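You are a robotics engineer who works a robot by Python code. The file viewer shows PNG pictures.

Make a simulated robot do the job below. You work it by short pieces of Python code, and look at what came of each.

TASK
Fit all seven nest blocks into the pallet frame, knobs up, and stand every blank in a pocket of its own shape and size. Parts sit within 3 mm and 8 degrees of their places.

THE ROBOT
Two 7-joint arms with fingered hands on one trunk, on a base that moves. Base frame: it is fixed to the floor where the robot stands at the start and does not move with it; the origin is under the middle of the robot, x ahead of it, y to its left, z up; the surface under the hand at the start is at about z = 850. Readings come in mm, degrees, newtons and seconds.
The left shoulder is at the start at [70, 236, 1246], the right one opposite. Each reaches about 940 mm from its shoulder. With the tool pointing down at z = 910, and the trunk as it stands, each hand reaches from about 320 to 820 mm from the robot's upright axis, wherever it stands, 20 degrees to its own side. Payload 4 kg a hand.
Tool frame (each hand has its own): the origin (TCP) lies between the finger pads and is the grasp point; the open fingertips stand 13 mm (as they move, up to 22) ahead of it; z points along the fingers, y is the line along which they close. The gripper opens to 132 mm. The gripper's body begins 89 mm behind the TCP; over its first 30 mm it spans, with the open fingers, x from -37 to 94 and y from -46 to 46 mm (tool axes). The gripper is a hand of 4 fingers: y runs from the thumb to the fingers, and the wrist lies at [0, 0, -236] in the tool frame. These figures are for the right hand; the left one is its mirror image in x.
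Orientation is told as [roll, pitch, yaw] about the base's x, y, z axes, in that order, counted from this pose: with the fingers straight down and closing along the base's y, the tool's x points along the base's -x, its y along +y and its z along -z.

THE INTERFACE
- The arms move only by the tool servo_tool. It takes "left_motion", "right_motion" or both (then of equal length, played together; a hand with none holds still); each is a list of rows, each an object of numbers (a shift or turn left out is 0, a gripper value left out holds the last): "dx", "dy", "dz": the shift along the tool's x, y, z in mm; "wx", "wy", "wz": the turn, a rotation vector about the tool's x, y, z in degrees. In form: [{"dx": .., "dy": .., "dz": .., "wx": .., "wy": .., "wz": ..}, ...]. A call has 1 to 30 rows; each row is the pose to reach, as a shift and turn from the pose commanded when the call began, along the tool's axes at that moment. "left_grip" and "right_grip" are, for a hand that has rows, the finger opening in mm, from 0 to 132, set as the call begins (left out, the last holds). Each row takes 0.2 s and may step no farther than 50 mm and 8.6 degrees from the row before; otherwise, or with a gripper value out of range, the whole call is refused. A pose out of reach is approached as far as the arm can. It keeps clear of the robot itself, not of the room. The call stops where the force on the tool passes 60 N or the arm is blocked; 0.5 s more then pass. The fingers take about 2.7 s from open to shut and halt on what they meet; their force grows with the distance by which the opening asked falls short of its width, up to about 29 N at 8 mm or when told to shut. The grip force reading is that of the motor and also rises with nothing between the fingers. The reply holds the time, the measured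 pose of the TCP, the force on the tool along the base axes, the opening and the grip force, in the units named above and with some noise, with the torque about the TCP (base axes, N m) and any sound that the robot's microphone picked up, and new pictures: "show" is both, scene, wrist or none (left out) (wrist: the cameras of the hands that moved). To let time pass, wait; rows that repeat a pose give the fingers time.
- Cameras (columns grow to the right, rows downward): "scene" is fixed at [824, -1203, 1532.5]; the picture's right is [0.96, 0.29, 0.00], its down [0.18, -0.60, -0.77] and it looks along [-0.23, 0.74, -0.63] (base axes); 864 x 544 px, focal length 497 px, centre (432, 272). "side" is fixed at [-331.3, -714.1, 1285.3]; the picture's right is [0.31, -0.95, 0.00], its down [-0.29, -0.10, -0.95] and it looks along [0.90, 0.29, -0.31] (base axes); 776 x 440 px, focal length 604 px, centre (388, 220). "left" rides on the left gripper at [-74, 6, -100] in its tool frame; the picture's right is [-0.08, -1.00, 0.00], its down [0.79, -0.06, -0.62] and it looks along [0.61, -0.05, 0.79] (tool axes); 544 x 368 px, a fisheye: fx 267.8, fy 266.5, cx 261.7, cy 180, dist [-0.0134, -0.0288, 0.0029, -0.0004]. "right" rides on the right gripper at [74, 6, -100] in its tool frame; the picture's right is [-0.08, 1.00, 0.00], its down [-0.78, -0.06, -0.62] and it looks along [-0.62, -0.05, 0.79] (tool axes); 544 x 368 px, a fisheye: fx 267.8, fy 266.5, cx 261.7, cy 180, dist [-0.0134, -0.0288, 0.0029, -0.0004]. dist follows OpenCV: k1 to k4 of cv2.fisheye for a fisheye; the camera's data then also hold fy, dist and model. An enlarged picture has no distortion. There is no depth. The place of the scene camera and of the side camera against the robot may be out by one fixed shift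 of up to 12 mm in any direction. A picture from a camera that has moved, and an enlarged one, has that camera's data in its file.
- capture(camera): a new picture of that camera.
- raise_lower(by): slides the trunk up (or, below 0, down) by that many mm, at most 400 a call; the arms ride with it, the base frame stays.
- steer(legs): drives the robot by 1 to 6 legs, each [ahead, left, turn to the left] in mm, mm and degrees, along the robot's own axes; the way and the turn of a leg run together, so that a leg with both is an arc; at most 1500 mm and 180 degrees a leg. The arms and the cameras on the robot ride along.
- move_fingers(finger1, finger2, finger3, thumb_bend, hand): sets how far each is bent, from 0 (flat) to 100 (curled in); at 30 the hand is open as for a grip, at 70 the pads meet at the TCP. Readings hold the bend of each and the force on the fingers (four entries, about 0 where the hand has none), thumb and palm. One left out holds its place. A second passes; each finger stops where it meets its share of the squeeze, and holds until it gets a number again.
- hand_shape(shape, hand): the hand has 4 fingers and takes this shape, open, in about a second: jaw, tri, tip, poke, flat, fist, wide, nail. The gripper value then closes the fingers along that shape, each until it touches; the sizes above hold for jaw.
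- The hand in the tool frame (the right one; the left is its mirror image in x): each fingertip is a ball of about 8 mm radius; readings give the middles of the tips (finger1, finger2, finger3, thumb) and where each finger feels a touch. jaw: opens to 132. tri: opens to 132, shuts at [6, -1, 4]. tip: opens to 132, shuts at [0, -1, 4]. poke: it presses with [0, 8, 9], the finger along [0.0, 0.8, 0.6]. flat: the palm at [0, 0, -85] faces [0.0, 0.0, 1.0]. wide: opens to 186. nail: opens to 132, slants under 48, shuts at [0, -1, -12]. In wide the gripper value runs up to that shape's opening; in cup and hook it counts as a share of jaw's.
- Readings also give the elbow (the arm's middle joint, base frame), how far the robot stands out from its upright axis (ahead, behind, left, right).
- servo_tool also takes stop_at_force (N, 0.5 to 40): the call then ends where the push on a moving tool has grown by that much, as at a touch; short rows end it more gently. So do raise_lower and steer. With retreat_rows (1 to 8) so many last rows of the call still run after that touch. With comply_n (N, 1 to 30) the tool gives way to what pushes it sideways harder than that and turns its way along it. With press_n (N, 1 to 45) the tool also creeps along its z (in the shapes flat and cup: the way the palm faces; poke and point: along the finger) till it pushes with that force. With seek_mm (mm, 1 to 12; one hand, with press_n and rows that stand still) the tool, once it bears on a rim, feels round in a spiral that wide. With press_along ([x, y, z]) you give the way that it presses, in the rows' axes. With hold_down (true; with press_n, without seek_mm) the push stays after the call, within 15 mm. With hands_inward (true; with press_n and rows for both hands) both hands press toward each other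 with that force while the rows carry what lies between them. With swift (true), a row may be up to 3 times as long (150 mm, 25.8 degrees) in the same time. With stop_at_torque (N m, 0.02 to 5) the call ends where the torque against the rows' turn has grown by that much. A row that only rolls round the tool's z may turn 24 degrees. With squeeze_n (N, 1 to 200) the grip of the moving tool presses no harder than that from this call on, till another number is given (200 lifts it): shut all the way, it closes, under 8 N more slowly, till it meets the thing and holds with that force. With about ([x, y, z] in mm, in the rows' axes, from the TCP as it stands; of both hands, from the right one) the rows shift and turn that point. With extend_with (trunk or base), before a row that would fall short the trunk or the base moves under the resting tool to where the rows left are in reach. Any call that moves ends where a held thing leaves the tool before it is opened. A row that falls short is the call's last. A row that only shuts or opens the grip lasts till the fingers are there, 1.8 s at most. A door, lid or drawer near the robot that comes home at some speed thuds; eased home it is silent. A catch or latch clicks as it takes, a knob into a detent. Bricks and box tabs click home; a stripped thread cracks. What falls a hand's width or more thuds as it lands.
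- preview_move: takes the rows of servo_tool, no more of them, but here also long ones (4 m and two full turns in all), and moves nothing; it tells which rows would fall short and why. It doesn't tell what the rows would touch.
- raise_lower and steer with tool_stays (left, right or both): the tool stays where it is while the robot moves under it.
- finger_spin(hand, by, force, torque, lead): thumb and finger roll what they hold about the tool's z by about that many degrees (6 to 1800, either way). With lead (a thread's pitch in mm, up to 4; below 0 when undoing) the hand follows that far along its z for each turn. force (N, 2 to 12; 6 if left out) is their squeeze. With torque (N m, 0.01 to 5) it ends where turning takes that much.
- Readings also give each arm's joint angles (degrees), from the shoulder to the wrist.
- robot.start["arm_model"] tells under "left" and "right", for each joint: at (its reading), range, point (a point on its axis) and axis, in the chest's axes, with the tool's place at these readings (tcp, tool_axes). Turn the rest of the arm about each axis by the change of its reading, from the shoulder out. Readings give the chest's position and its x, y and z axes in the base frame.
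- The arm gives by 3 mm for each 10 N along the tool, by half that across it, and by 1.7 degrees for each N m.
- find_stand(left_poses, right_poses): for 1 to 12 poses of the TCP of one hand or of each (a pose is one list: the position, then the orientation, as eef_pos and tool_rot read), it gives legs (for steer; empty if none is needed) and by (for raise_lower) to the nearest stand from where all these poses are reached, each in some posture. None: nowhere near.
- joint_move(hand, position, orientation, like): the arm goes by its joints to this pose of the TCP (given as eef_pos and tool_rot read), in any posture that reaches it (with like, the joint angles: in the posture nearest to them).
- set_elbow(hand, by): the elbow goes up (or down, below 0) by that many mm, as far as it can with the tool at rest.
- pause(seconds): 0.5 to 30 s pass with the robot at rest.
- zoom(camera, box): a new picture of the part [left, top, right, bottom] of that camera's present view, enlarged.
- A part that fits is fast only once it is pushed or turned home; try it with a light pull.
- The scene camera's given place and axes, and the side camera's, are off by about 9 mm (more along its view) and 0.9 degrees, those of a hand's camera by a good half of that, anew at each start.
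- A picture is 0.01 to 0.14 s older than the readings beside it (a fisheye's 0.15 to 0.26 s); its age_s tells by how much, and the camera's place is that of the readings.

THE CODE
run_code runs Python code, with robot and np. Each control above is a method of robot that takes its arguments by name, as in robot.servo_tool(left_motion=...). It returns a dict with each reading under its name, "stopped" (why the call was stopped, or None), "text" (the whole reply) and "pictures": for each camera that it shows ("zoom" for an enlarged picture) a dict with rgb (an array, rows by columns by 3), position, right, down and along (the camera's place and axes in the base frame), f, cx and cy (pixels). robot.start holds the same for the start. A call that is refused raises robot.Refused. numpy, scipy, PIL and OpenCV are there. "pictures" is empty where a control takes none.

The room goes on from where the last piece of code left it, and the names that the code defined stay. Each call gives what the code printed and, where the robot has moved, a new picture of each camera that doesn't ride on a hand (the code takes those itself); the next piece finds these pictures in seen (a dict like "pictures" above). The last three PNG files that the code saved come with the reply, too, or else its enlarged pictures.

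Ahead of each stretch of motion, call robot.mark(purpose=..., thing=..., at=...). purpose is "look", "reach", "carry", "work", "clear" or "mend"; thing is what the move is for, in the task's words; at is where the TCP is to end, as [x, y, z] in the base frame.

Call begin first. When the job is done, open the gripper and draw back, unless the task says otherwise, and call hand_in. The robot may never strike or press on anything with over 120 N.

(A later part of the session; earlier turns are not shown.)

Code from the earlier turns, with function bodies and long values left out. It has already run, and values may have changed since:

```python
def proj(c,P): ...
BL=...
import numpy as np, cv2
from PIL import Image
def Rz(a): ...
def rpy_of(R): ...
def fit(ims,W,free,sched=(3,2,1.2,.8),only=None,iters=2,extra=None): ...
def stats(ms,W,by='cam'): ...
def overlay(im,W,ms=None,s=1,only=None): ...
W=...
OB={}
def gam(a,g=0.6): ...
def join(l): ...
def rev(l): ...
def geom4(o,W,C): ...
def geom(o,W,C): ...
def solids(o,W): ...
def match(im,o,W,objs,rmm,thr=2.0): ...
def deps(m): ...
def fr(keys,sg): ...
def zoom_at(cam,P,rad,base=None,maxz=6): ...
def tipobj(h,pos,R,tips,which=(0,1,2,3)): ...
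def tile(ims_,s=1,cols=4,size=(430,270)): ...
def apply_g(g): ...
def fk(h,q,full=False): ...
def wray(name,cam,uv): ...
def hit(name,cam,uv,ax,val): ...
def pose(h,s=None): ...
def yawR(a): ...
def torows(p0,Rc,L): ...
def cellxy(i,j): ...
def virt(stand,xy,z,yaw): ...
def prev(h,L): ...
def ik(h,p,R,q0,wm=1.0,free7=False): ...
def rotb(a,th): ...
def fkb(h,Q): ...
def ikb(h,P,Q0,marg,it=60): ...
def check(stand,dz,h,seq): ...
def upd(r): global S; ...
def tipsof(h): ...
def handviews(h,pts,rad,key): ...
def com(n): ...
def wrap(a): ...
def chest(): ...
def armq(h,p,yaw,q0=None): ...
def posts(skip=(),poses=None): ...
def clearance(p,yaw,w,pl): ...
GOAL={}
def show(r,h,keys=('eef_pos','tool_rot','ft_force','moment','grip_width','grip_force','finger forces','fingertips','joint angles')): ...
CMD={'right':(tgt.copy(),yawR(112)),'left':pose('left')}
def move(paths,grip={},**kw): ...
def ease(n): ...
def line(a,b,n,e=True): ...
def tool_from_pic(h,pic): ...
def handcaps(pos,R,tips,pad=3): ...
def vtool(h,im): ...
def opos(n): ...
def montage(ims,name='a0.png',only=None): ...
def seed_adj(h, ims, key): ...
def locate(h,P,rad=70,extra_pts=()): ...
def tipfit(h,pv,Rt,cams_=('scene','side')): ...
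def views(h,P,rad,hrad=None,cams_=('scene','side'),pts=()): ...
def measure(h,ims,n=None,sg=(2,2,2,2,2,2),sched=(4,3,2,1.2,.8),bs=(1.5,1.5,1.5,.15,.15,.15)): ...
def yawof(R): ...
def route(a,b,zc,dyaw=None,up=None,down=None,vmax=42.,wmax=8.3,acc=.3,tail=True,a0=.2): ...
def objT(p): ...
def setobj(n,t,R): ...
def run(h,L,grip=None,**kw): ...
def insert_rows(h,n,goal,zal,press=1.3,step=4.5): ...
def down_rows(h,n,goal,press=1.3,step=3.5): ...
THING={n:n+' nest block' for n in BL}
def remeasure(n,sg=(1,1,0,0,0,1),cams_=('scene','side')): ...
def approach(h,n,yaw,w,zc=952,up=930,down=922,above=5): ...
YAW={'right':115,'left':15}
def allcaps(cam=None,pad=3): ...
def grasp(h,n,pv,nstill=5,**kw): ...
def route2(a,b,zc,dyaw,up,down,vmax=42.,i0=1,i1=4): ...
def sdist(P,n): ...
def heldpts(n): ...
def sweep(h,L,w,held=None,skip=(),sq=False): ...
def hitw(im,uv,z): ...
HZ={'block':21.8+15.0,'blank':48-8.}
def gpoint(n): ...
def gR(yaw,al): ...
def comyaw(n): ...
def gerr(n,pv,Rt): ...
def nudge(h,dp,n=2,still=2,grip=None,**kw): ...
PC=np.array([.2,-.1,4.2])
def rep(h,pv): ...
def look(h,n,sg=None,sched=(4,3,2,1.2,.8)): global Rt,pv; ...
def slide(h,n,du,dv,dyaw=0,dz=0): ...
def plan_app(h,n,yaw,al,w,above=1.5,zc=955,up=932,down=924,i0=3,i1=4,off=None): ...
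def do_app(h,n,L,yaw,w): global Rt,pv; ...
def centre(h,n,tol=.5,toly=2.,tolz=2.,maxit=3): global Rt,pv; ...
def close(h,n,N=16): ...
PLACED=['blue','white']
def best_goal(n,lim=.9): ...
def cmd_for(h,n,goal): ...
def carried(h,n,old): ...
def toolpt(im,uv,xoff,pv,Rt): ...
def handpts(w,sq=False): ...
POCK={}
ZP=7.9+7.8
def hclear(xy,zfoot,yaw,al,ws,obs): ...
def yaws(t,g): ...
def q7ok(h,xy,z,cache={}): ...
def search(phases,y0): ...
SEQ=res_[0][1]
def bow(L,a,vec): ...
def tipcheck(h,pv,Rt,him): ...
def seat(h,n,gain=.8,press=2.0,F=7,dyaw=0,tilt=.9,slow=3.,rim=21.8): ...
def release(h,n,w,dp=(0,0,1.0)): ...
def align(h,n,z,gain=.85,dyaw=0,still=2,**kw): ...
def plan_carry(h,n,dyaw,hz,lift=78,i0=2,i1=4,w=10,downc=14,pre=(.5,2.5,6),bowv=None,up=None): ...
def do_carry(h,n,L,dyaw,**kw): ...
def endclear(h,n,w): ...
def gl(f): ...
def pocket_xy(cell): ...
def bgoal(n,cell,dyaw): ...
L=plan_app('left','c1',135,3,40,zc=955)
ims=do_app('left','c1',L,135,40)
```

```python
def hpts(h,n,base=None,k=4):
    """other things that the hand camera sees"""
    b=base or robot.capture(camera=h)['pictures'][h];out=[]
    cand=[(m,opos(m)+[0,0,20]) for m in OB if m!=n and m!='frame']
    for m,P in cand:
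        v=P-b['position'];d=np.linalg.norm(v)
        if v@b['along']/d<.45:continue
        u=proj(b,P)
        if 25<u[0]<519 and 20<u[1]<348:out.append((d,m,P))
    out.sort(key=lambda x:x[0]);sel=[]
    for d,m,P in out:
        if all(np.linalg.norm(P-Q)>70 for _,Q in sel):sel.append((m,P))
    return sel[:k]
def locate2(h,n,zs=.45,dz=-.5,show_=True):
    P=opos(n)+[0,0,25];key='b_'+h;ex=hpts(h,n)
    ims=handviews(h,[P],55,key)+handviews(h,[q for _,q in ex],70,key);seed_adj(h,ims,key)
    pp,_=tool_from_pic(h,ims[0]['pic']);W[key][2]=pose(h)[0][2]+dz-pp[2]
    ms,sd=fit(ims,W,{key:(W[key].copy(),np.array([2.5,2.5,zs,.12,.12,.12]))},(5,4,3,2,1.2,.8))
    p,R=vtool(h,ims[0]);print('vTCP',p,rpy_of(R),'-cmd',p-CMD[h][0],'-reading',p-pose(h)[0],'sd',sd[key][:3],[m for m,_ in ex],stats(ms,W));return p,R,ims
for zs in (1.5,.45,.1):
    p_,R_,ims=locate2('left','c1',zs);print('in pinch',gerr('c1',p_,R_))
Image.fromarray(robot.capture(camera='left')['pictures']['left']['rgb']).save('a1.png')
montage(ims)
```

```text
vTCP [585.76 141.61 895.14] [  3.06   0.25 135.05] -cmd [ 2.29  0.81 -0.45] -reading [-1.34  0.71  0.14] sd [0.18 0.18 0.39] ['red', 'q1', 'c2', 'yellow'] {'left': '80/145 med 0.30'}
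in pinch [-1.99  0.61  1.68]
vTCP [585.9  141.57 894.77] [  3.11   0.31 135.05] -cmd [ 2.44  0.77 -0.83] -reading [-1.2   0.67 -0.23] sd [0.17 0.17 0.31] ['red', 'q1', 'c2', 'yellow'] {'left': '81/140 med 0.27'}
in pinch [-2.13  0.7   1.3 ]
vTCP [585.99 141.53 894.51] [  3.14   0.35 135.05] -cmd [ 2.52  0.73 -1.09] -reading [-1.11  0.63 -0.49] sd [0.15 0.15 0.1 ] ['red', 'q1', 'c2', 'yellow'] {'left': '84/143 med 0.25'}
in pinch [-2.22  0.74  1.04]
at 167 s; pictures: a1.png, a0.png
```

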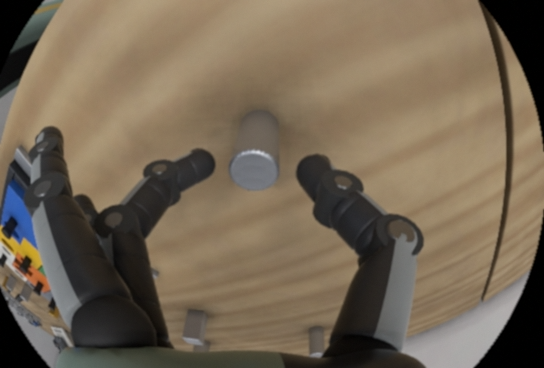

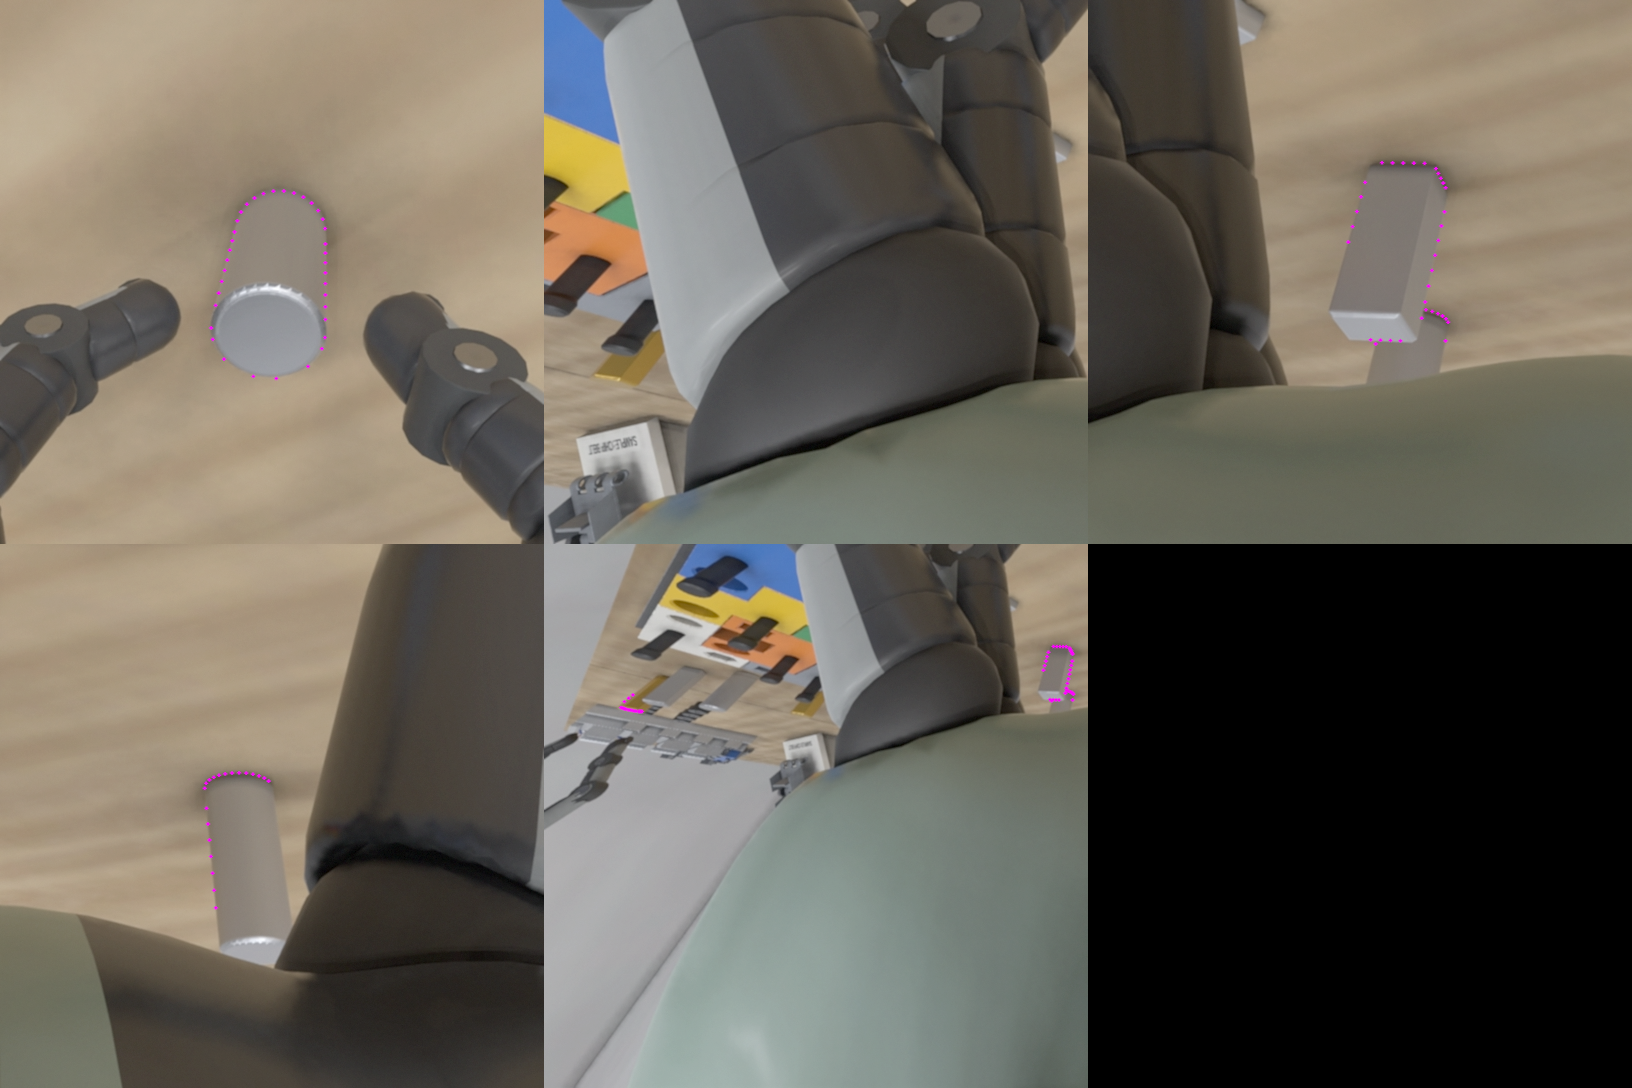

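```python
pv,Rt,ims=locate2('left','c1',.45);print('in pinch',gerr('c1',pv,Rt),PC)
print(tipsof('left'))
tipcheck('left',pv,Rt,ims[0])
l=remeasure('c1',(1,1,0,0,0,0))
Image.fromarray(tile([gam(overlay(i,W)) for i in l],cols=2,size=(700,440))).save('a2.png')
```

```text
vTCP [585.9  141.53 894.73] [  3.06   0.31 135.05] -cmd [ 2.44  0.73 -0.87] -reading [-1.2   0.63 -0.27] sd [0.16 0.16 0.3 ] ['red', 'q1', 'c2', 'yellow'] {'left': '86/143 med 0.26'}
in pinch [-2.16  0.68  1.26] [ 0.2 -0.1  4.2]
[[-23.3 102.9 -12.8]
 [  0.4  28.3   5.3]
 [ 23.2  99.8 -10.2]
 [  0.  -28.6   2.8]]
tip 1 in tool [ 0.23 27.96  5.76] {'scene': '14/17 med 0.22', 'left': '17/17 med 0.06'}
tip 3 in tool [  0.07 -29.4    3.93] {'scene': '10/17 med 0.26', 'left': '15/17 med 0.10'}
c1 now [584.02 142.12   0.     0.     0.     0.15] vs goal [ 27.75 248.62 -15.7    0.     0.     0.  ] {'scene': '32/39 med 0.05'}
at 167 s; pictures: a1.png, a2.png
```

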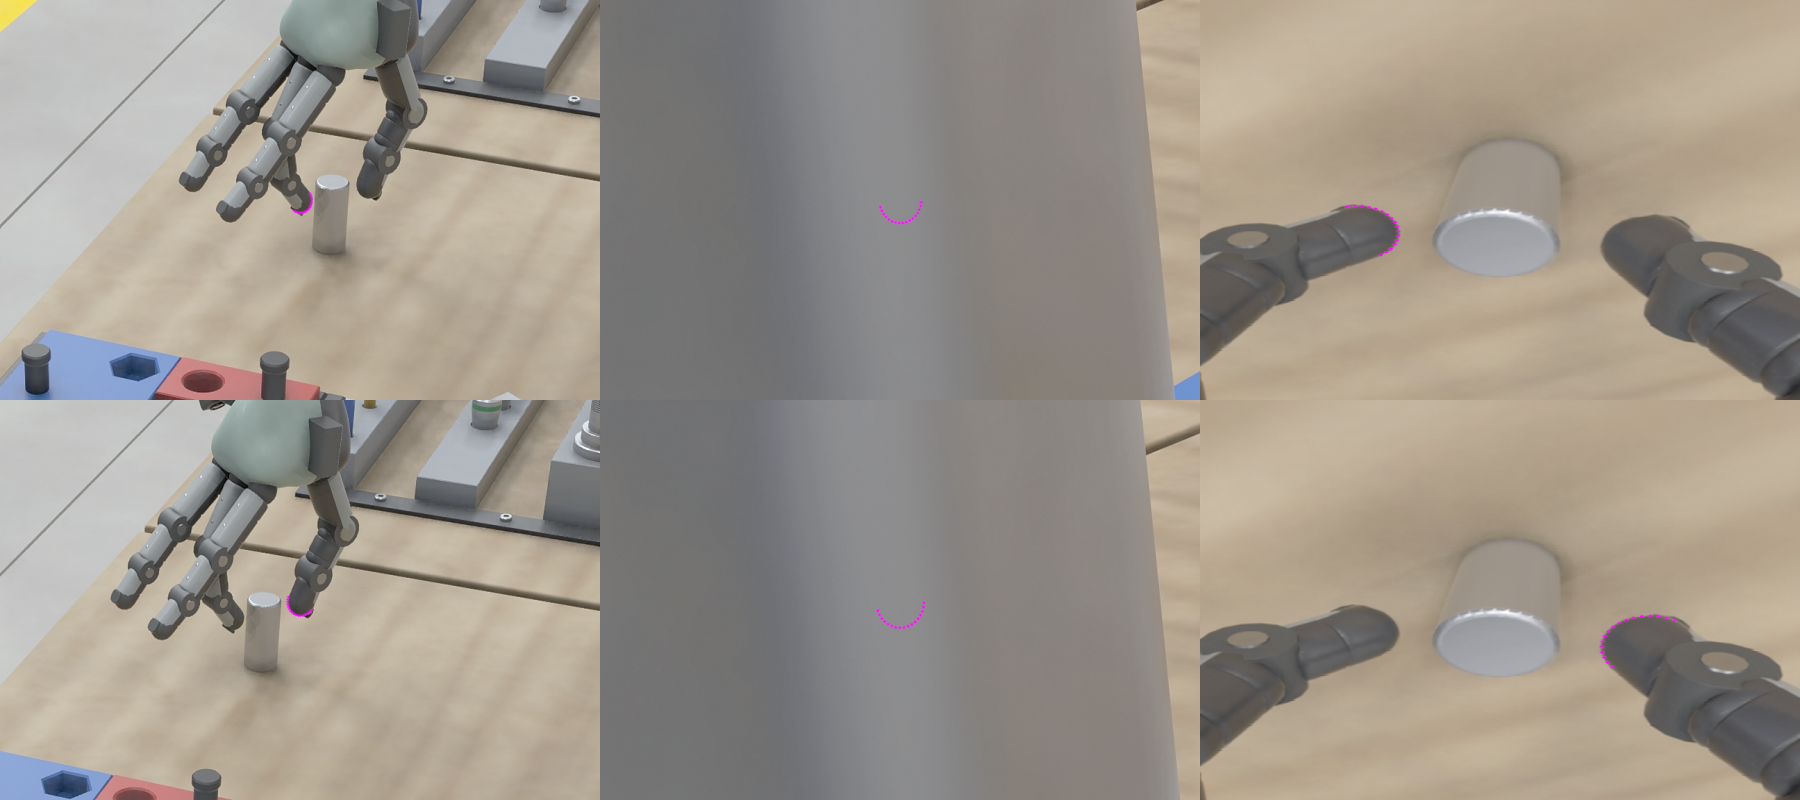

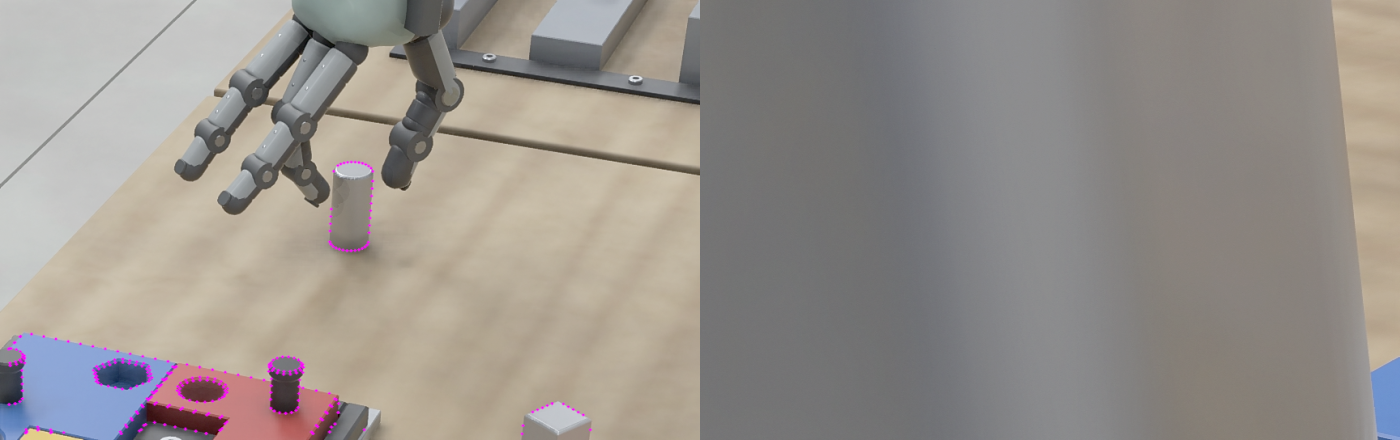

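```python
def do_app(h,n,L,yaw,w):
    global pv,Rt
    robot.mark(purpose='reach',thing=THING[n],at=[float(v) for v in L[-1][0]])
    r=run(h,L,w);YAW[h]=yaw;show(r,h,('eef_pos','ft_force','grip_width','joint angles'))
    if r['stopped']:raise RuntimeError(r['stopped'])
    pv,Rt,ims=locate2(h,n);print('in pinch',gerr(n,pv,Rt));return ims
def centre(h,n,tol=.7,toly=1.5,tolz=2.5,maxit=3):
    global pv,Rt
    for it in range(maxit):
        e=gerr(n,pv,Rt)
        if abs(e[0])<=tol and abs(e[1])<=toly and abs(e[2])<=tolz:return True
        robot.mark(purpose='reach',thing=THING[n],at=[float(v) for v in gpoint(n)])
        r=nudge(h,Rt@(e*[.8,.7,.8]),1,2)
        pv,Rt,ims=locate2(h,n);print('in pinch',gerr(n,pv,Rt))
    return abs(gerr(n,pv,Rt)[0])<=tol
ok=centre('left','c1')
if ok:
    ims=close('left','c1',13)
    montage(ims)
```

```text
vTCP [584.17 142.52 893.83] [  3.11   0.2  135.06] -cmd [ 2.21  1.   -0.78] -reading [-0.03  1.32 -0.67] sd [0.17 0.17 0.3 ] ['red', 'q1', 'c2', 'yellow'] {'left': '77/136 med 0.21'}
in pinch [-0.04  0.24  0.35]
t 169.0 stopped: None | ft_force [0.3, -0.3, 0.1] | grip_width 20.8 | grip_force 13.2 | finger forces [0.1, 10.8, 0.1, 0.0, 10.6, 0.1] | fingertips [[-23.1, 94.1, -5.8], [-0.2, 16.7, 5.2], [22.7, 90.5, -2.9], [0.0, -19.1, 2.6]]
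   ['left_touch: [-, [-0.4, 11.1, 3.3], -, [0.7, -12.2, 3.0]]', "left joints allow a turn about the tool's z of: [160.0, -180.0]"]
vTCP [584.26 142.58 893.  ] [  3.13   0.06 135.19] -cmd [ 2.3   1.06 -1.61]
c1 [584.21 142.19  -0.05  -0.89  -0.05   0.15] sd [0.29 0.99 0.48 0.66 0.59 0.  ] {'left': '25/25 med 0.12', 'scene': '23/31 med 0.06'}
in pinch [-0.42 -0.21 -0.46] reading-cmd [ 2.14 -0.22 -0.41]
err (frame axes) [ -0.35 250.26 -15.75  -0.89  -0.05   0.  ]
at 169 s; pictures: scene, side, a0.png
```

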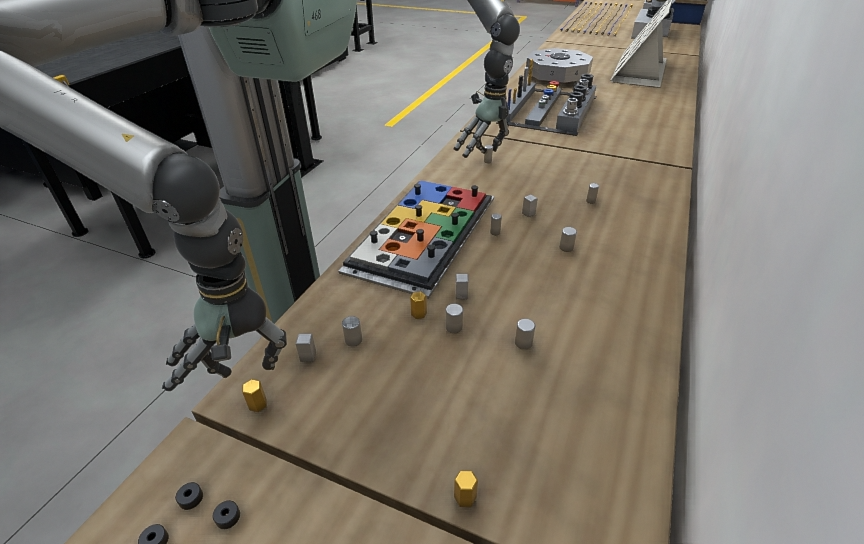

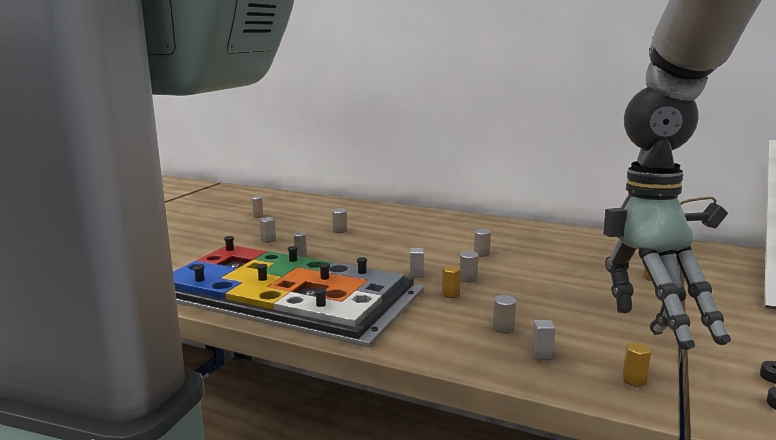

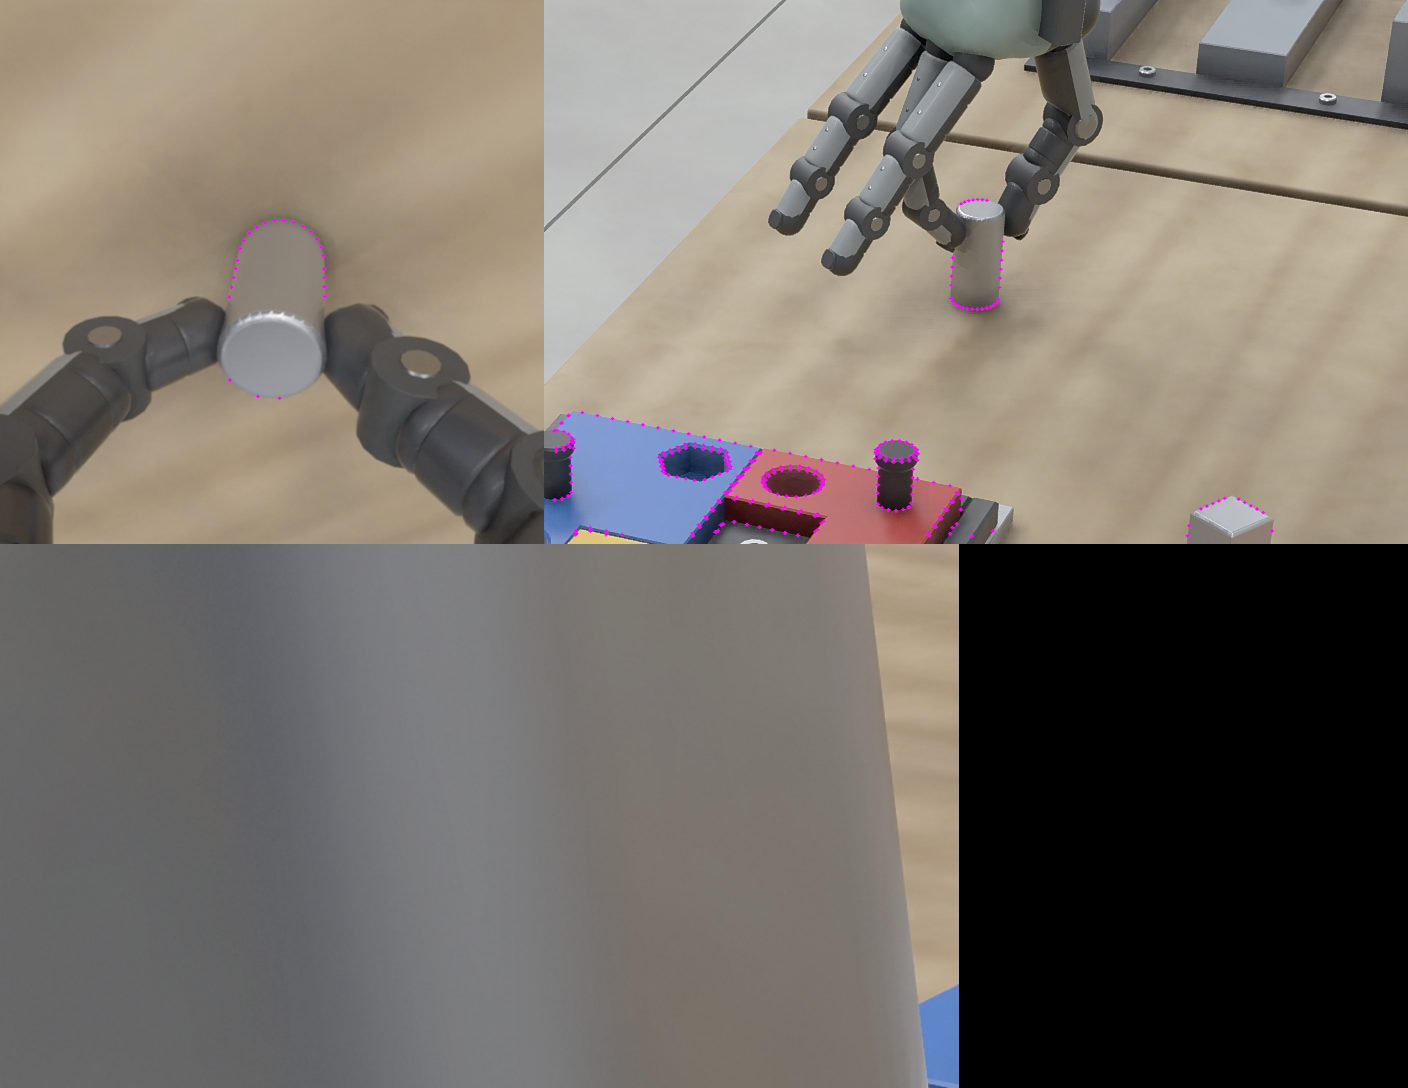

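```python
def move(paths,grip={},**kw):
    n=max(len(v) for v in paths.values());a={}
    for h,L in paths.items():
        L=list(L)+[L[-1]]*(n-len(L));a[h+'_motion']=torows(*CMD[h],L)
    for h,g in grip.items():a[h+'_grip']=float(g)
    rd0={h:pose(h)[0]-CMD[h][0] for h in paths}
    r=upd(robot.servo_tool(**a,**kw))
    for h,L in paths.items():
        if r['stopped'] is None:CMD[h]=(np.array(L[-1][0],float),L[-1][1])
        else:
            # the commanded pose lies on the rows' line, as far along as the tool got
            LL=[];pr=CMD[h]
            for x in L:LL+=line(pr,x,40,False);pr=x
            q=pose(h)[0]-rd0[h]*[1,1,0];j=int(np.argmin([np.linalg.norm((p-q)*[.3,.3,1]) for p,_ in LL]));CMD[h]=(np.array(LL[j][0],float),LL[j][1])
    return r
W['p_c1'][:]=[584.1,142.15,0,0,0,0]
bgoal('c1',(2,7),0)
L=plan_carry('left','c1',0,18,lift=66,w=21,downc=14)
for p_,R_ in L: print(np.round(p_,1), np.round(rpy_of(R_),1))
endclear('left','c1',(21,36))
```

```text
rows 17 turn 0 [(4.0, 'red', 'held', 15), (11.6, 'blue', 'held', 15), (17.6, 'frame', 'held', 15), (40.4, 'yellow', 'hand', 15)] every row is in reach
[582.  141.5 895.1] [  3.   0. 135.]
[582.  141.5 897.1] [  3.   0. 135.]
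[582.  141.5 900.6] [  3.   0. 135.]
[582.  141.5 908. ] [  3.   0. 135.]
[582.  141.5 926.5] [  3.   0. 135.]
[581.2 135.  953.7] [  3.   0. 135.]
[577.   97.4 960.6] [  3.   0. 135.]
[572.7  58.7 960.6] [  3.   0. 135.]
[568.4  20.1 960.6] [  3.   0. 135.]
[564.  -18.6 960.6] [  3.   0. 135.]
[559.7 -57.2 960.6] [  3.   0. 135.]
[556.  -90.2 957.9] [  3.   0. 135.]
[ 554.2 -106.7  945.9] [  3.   0. 135.]
[ 554.1 -107.1  934.1] [  3.   0. 135.]
[ 554.1 -107.1  929.5] [  3.   0. 135.]
[ 554.1 -107.1  928.3] [  3.   0. 135.]
[ 554.1 -107.1  928.3] [  3.   0. 135.]
clearance at the end [[(8.0, 'blue'), (13.6, 'red')], [(13.3, 'red'), (15.4, 'blue')]]
at 169 s; pictures: scene, side
```

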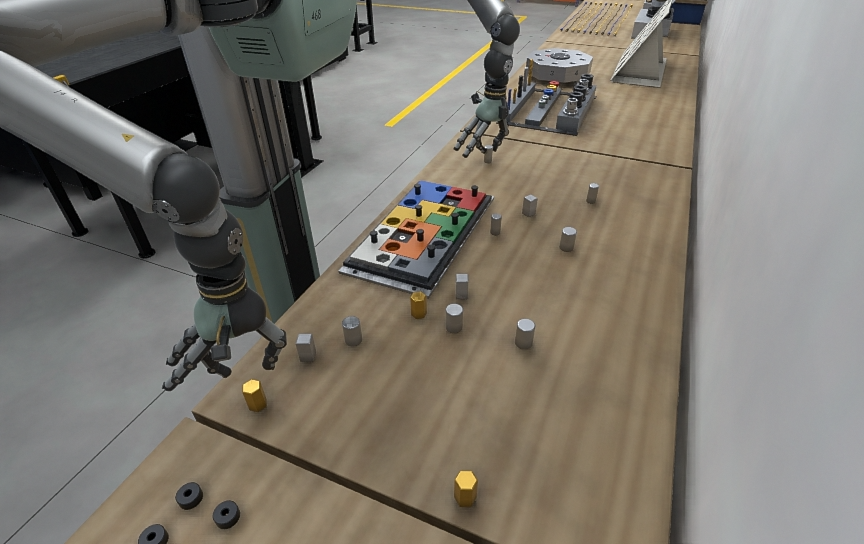

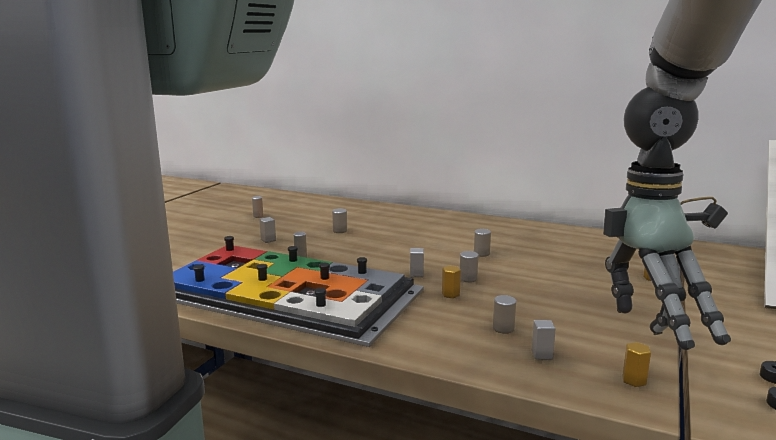

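```python
ims=do_carry('left','c1',L,0)
montage(ims)
```

```text
t 172.6 stopped: None | eef_pos [555.4, -106.4, 927.0] | tool_rot [3.2, 0.1, 135.0] | ft_force [-0.6, -1.1, -2.3] | grip_width 20.8 | finger forces [0.1, 10.5, 0.1, 0.0, 10.5, 0.1] | joint angles [83.1, 38.8, -115.8, 123.0, -64.7, -18.1, 35.5]
   ['left_touch: [-, [0.5, 11.3, 3.6], -, [-0.5, -11.6, 2.8]]', "left joints allow a turn about the tool's z of: [210.0, -140.0]"]
vTCP [ 556.36 -106.18  926.76] [  3.     0.15 135.01] -cmd [ 2.23  0.96 -1.55]
c1 [ 556.07 -106.2    33.16    0.69    0.56   -0.  ] sd [0.15 0.17 0.1  0.52 0.5  0.  ] {'left': '20/24 med 0.07', 'scene': '29/31 med 0.09', 'side': '18/19 med 0.07'}
in pinch [0.21 0.16 0.12] reading-cmd [ 1.27  0.74 -1.31]
err (frame axes) [-0.24  0.28 17.46  0.69  0.56  0.  ]
at 173 s; pictures: scene, side, a0.png
```

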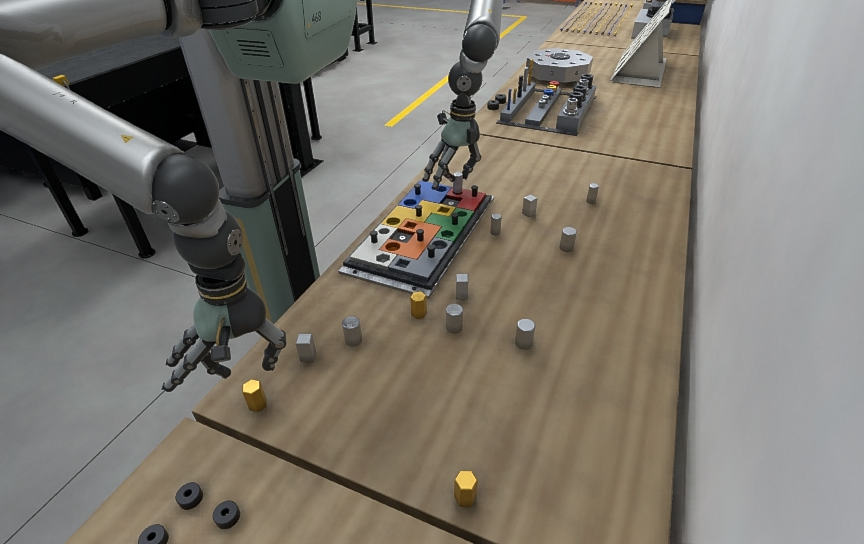

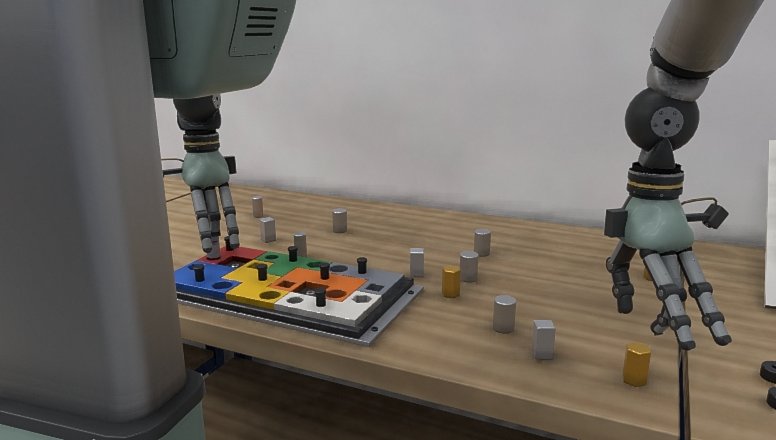

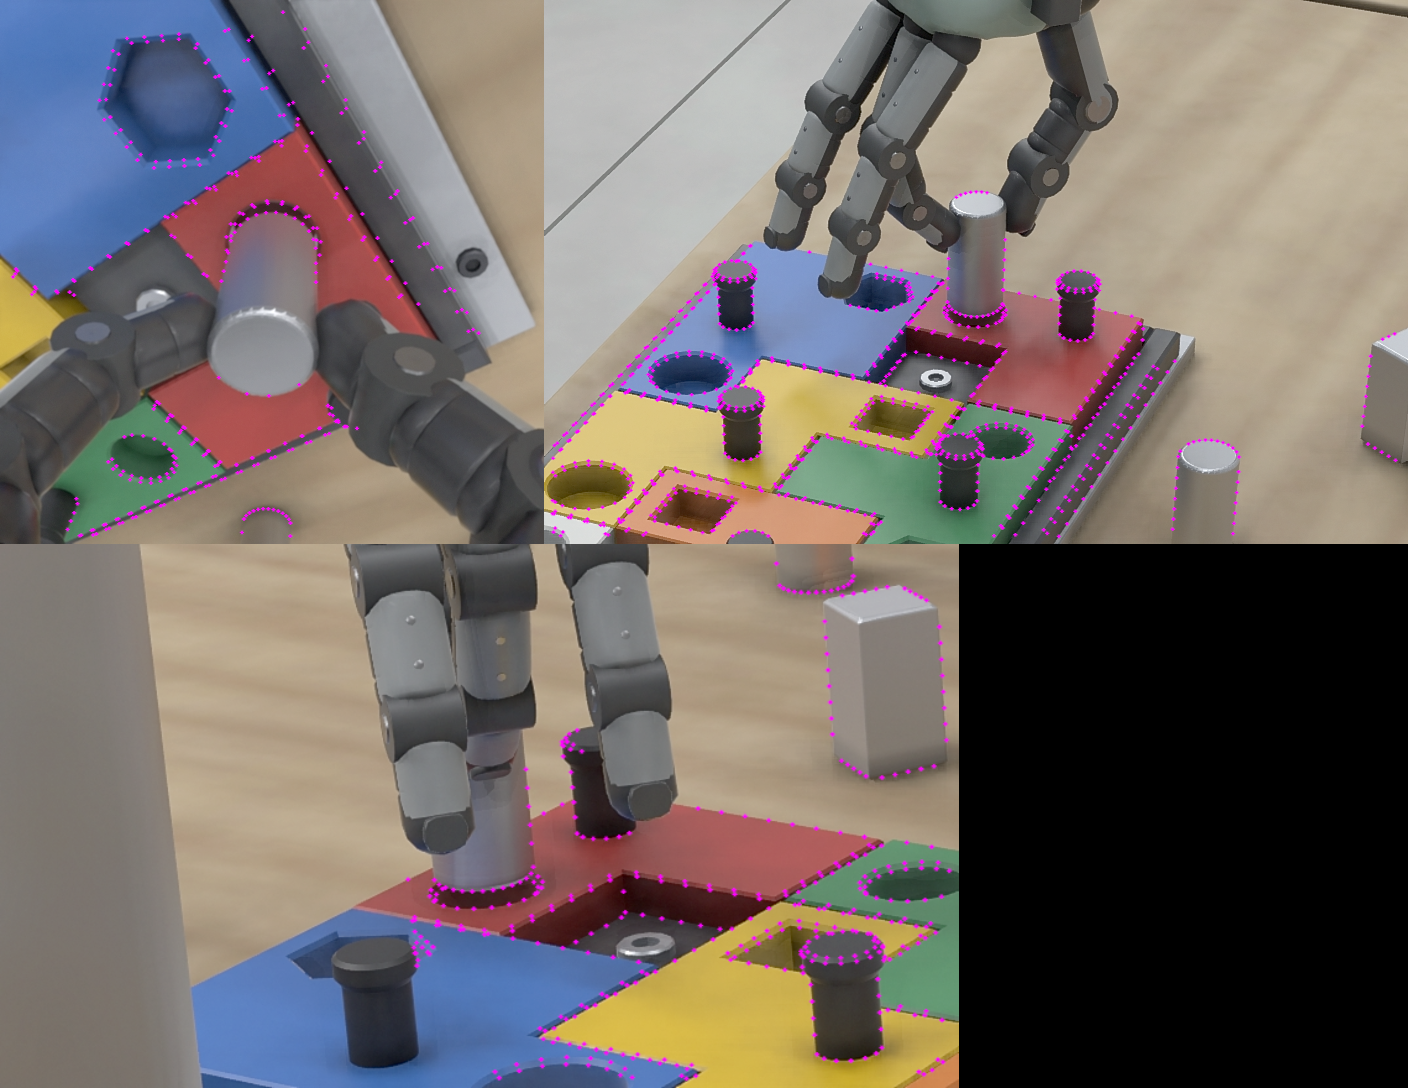

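```python
ims=seat('left','c1',gain=.6,tilt=0,slow=3.0,F=6,rim=14,press=1.5)
montage(ims)
```

```text
t 174.8 stopped: None | ft_force [0.7, -1.5, 1.3] | moment [0.01, -0.02, -0.01] | finger forces [0.0, 11.4, 0.1, 0.0, 11.1, 0.0]
   ['left_touch: [-, [0.2, 12.1, 3.7], -, [0.0, -12.4, 3.0]]', "left joints allow a turn about the tool's z of: [210.0, -140.0]"]
vTCP [ 556.18 -105.89  908.79] [  3.05   0.1  134.94] -cmd [ 1.92  1.43 -0.56]
c1 [ 555.75 -105.97   15.94    0.39    0.62   -0.  ] sd [0.5  0.51 0.19 1.02 1.03 0.  ] {'left': '6/8 med 0.20', 'scene': '11/13 med 0.06', 'side': '3/3 med 0.02'}
in pinch [ 0.05  0.15 -0.64] reading-cmd [1.65 1.02 0.55]
err (frame axes) [-0.58  0.47  0.24  0.39  0.62  0.  ]
at 175 s; pictures: scene, side, a0.png
```

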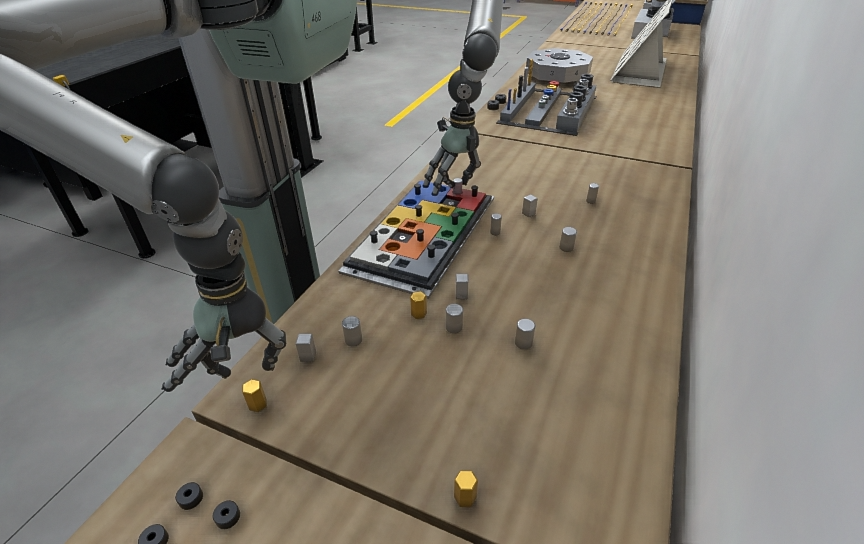

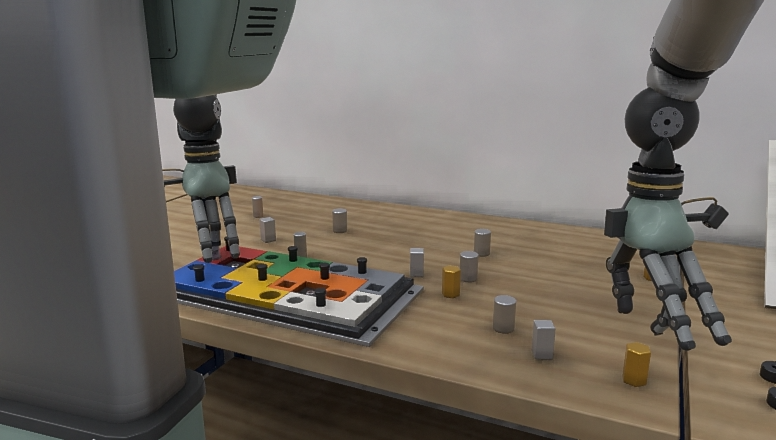

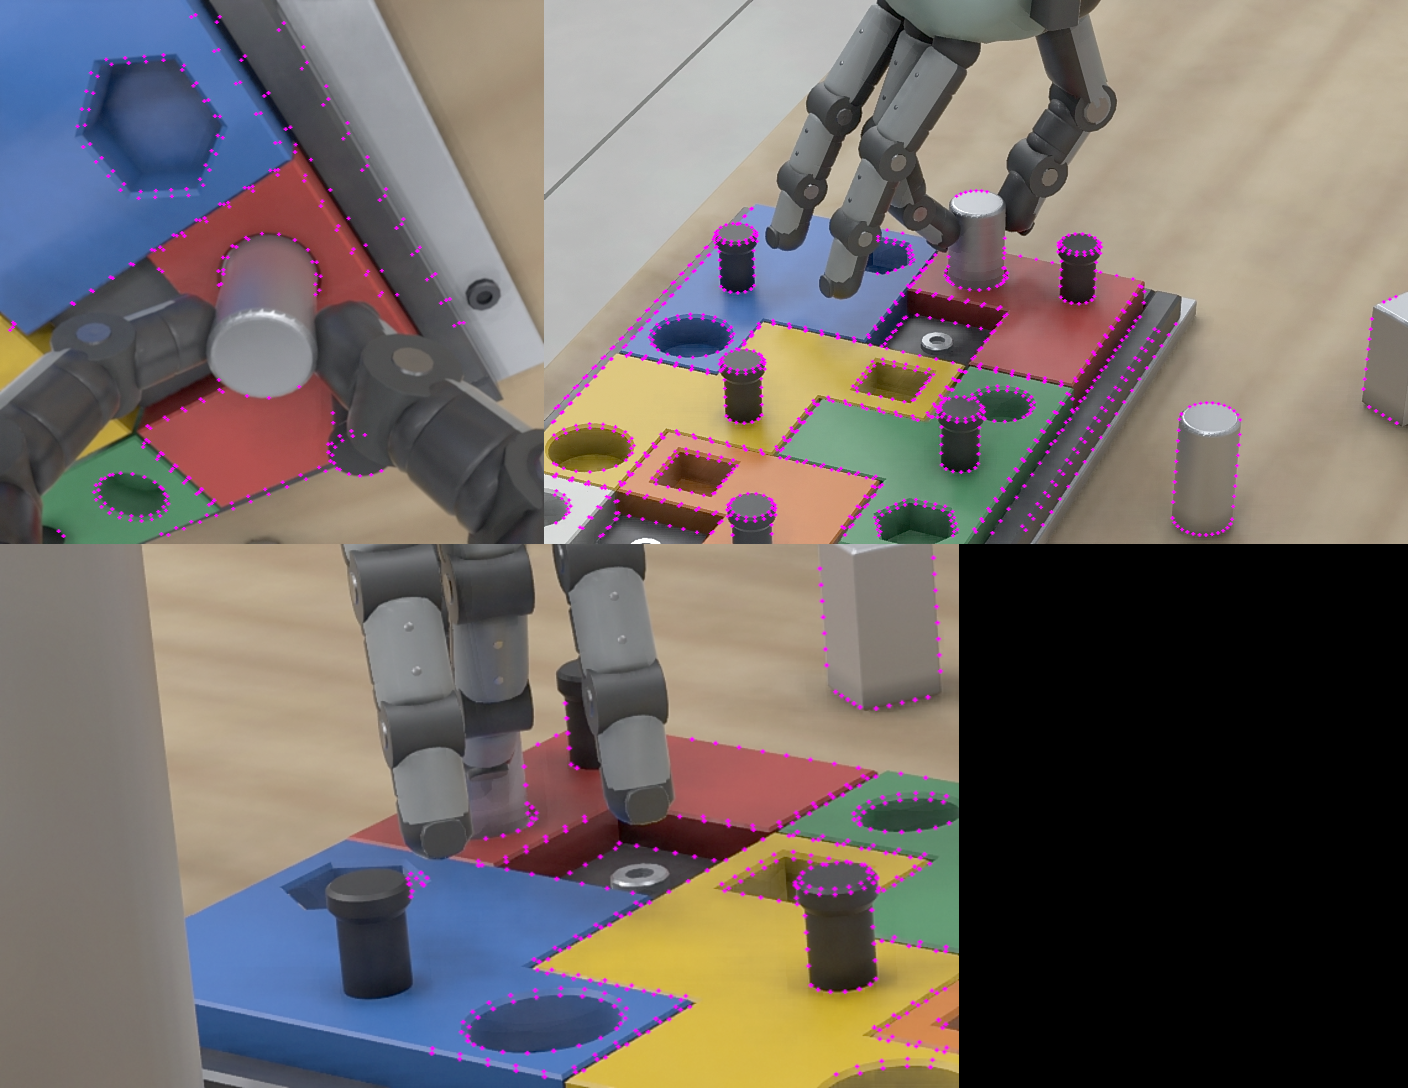

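```python
WID={'S':24,'L':32,'Q':24,'H':27}
def finish(h,n,extra=12):
    r=release(h,n,WID[OB[n]['t']]+extra)
    W['p_'+n][:5]=GOAL[n][:5]; YAW[h]=yawof(CMD[h][1])+360*round((YAW[h]-yawof(CMD[h][1]))/360); DONE.append(n)
DONE=[]
finish('left','c1')
OFFL=np.array([2.0,1.2,-1.0])
L=plan_app('left','c4',135,3,48,zc=958,up=942,down=926)
for p_,R_ in L: print(np.round(p_,1), np.round(rpy_of(R_),1))
```

```text
t 176.1 stopped: None | ft_force [-0.6, 0.1, 0.4] | grip_width 36.7 | finger forces [0.0, 0.1, 0.0, 0.1, 0.0, 0.0]
   ["left joints allow a turn about the tool's z of: [210.0, -140.0]"]
rows 16 turn 0 [(6.6, 'c4', 'hand', 13), (10.7, 'c1', 'hand', 0), (17.2, 'red', 'hand', 0), (18.6, 'blue', 'hand', 0)] every row is in reach
[ 554.3 -107.3  917.8] [  3.   0. 135.]
[ 554.3 -107.3  936.4] [  3.   0. 135.]
[ 570.4 -114.4  955.8] [  3.   0. 135.]
[ 606.1 -130.1  958. ] [  3.   0. 135.]
[ 641.9 -145.9  958. ] [  3.   0. 135.]
[ 677.7 -161.7  958. ] [  3.   0. 135.]
[ 713.5 -177.5  958. ] [  3.   0. 135.]
[ 749.4 -193.3  958. ] [  3.   0. 135.]
[ 785.2 -209.   958. ] [  3.   0. 135.]
[ 820.8 -224.7  954.8] [  3.   0. 135.]
[ 844.  -235.   935.2] [  3.   0. 135.]
[ 845.3 -235.5  913.7] [  3.   0. 135.]
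[ 845.3 -235.5  901.9] [  3.   0. 135.]
[ 845.3 -235.5  897.2] [  3.   0. 135.]
[ 845.3 -235.5  896. ] [  3.   0. 135.]
[ 845.3 -235.5  896. ] [  3.   0. 135.]
at 176 s; pictures: scene, side
```

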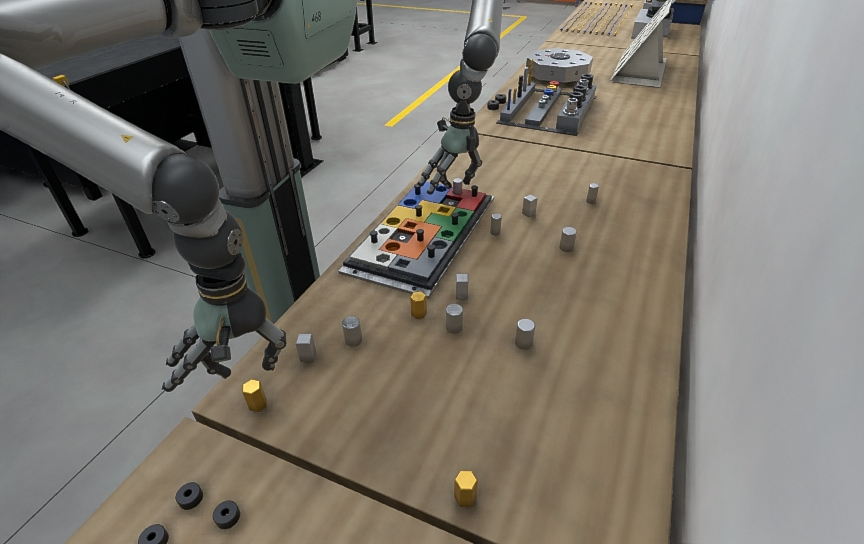

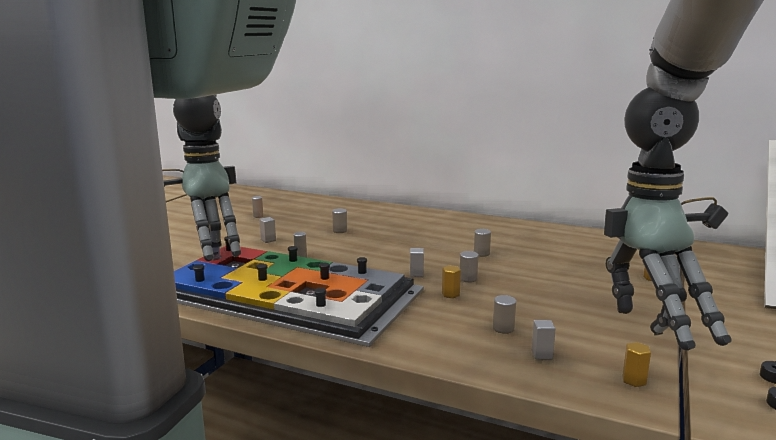

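```python
ims=do_app('left','c4',L,135,48)
im0=ims
ok=centre('left','c4',tol=.8)
if ok:
    ims=close('left','c4',15)
montage(im0[:2]+ims[:3])
```

```text
t 180.4 stopped: None | eef_pos [847.8, -233.9, 896.5] | ft_force [-0.5, 0.7, 0.4] | grip_width 47.7 | joint angles [78.6, -10.9, -129.8, 27.5, -59.4, 29.0, 4.9]
   ["left joints allow a turn about the tool's z of: [190.0, -170.0]"]
vTCP [ 847.18 -233.64  895.29] [  2.71  -0.01 135.  ] -cmd [ 1.88  1.87 -0.71] -reading [-0.62  0.26 -1.21] sd [0.17 0.15 0.32] ['c6', 'h2'] {'left': '46/50 med 0.17'}
in pinch [0.56 0.33 1.81]
t 182.3 stopped: None | ft_force [-0.9, 0.1, 0.0] | grip_width 27.5 | grip_force 14.9 | finger forces [0.0, 13.3, 0.0, 0.1, 13.2, 0.1] | fingertips [[-22.5, 92.8, -4.0], [-0.4, 20.0, 5.1], [23.0, 92.1, -4.1], [-1.1, -23.7, 3.4]]
   ['left_touch: [-, [0.2, 15.4, 4.8], -, [0.2, -16.0, 2.8]]', "left joints allow a turn about the tool's z of: [190.0, -170.0]"]
vTCP [ 847.05 -233.25  893.66] [  3.    -0.04 135.  ] -cmd [ 1.74  2.27 -2.33]
c4 [ 847.94 -233.82   -0.16   -0.38    0.16    2.87] sd [0.19 0.27 0.15 0.46 0.4  0.  ] {'left': '24/24 med 0.10', 'scene': '30/33 med 0.11', 'side': '19/25 med 0.13'}
in pinch [ 0.73 -0.63  0.29] reading-cmd [ 1.7   2.92 -1.6 ]
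err (frame axes) [395.4   -0.62 -15.86  -0.38   0.16   0.  ]
at 182 s; pictures: scene, side, a0.png
```

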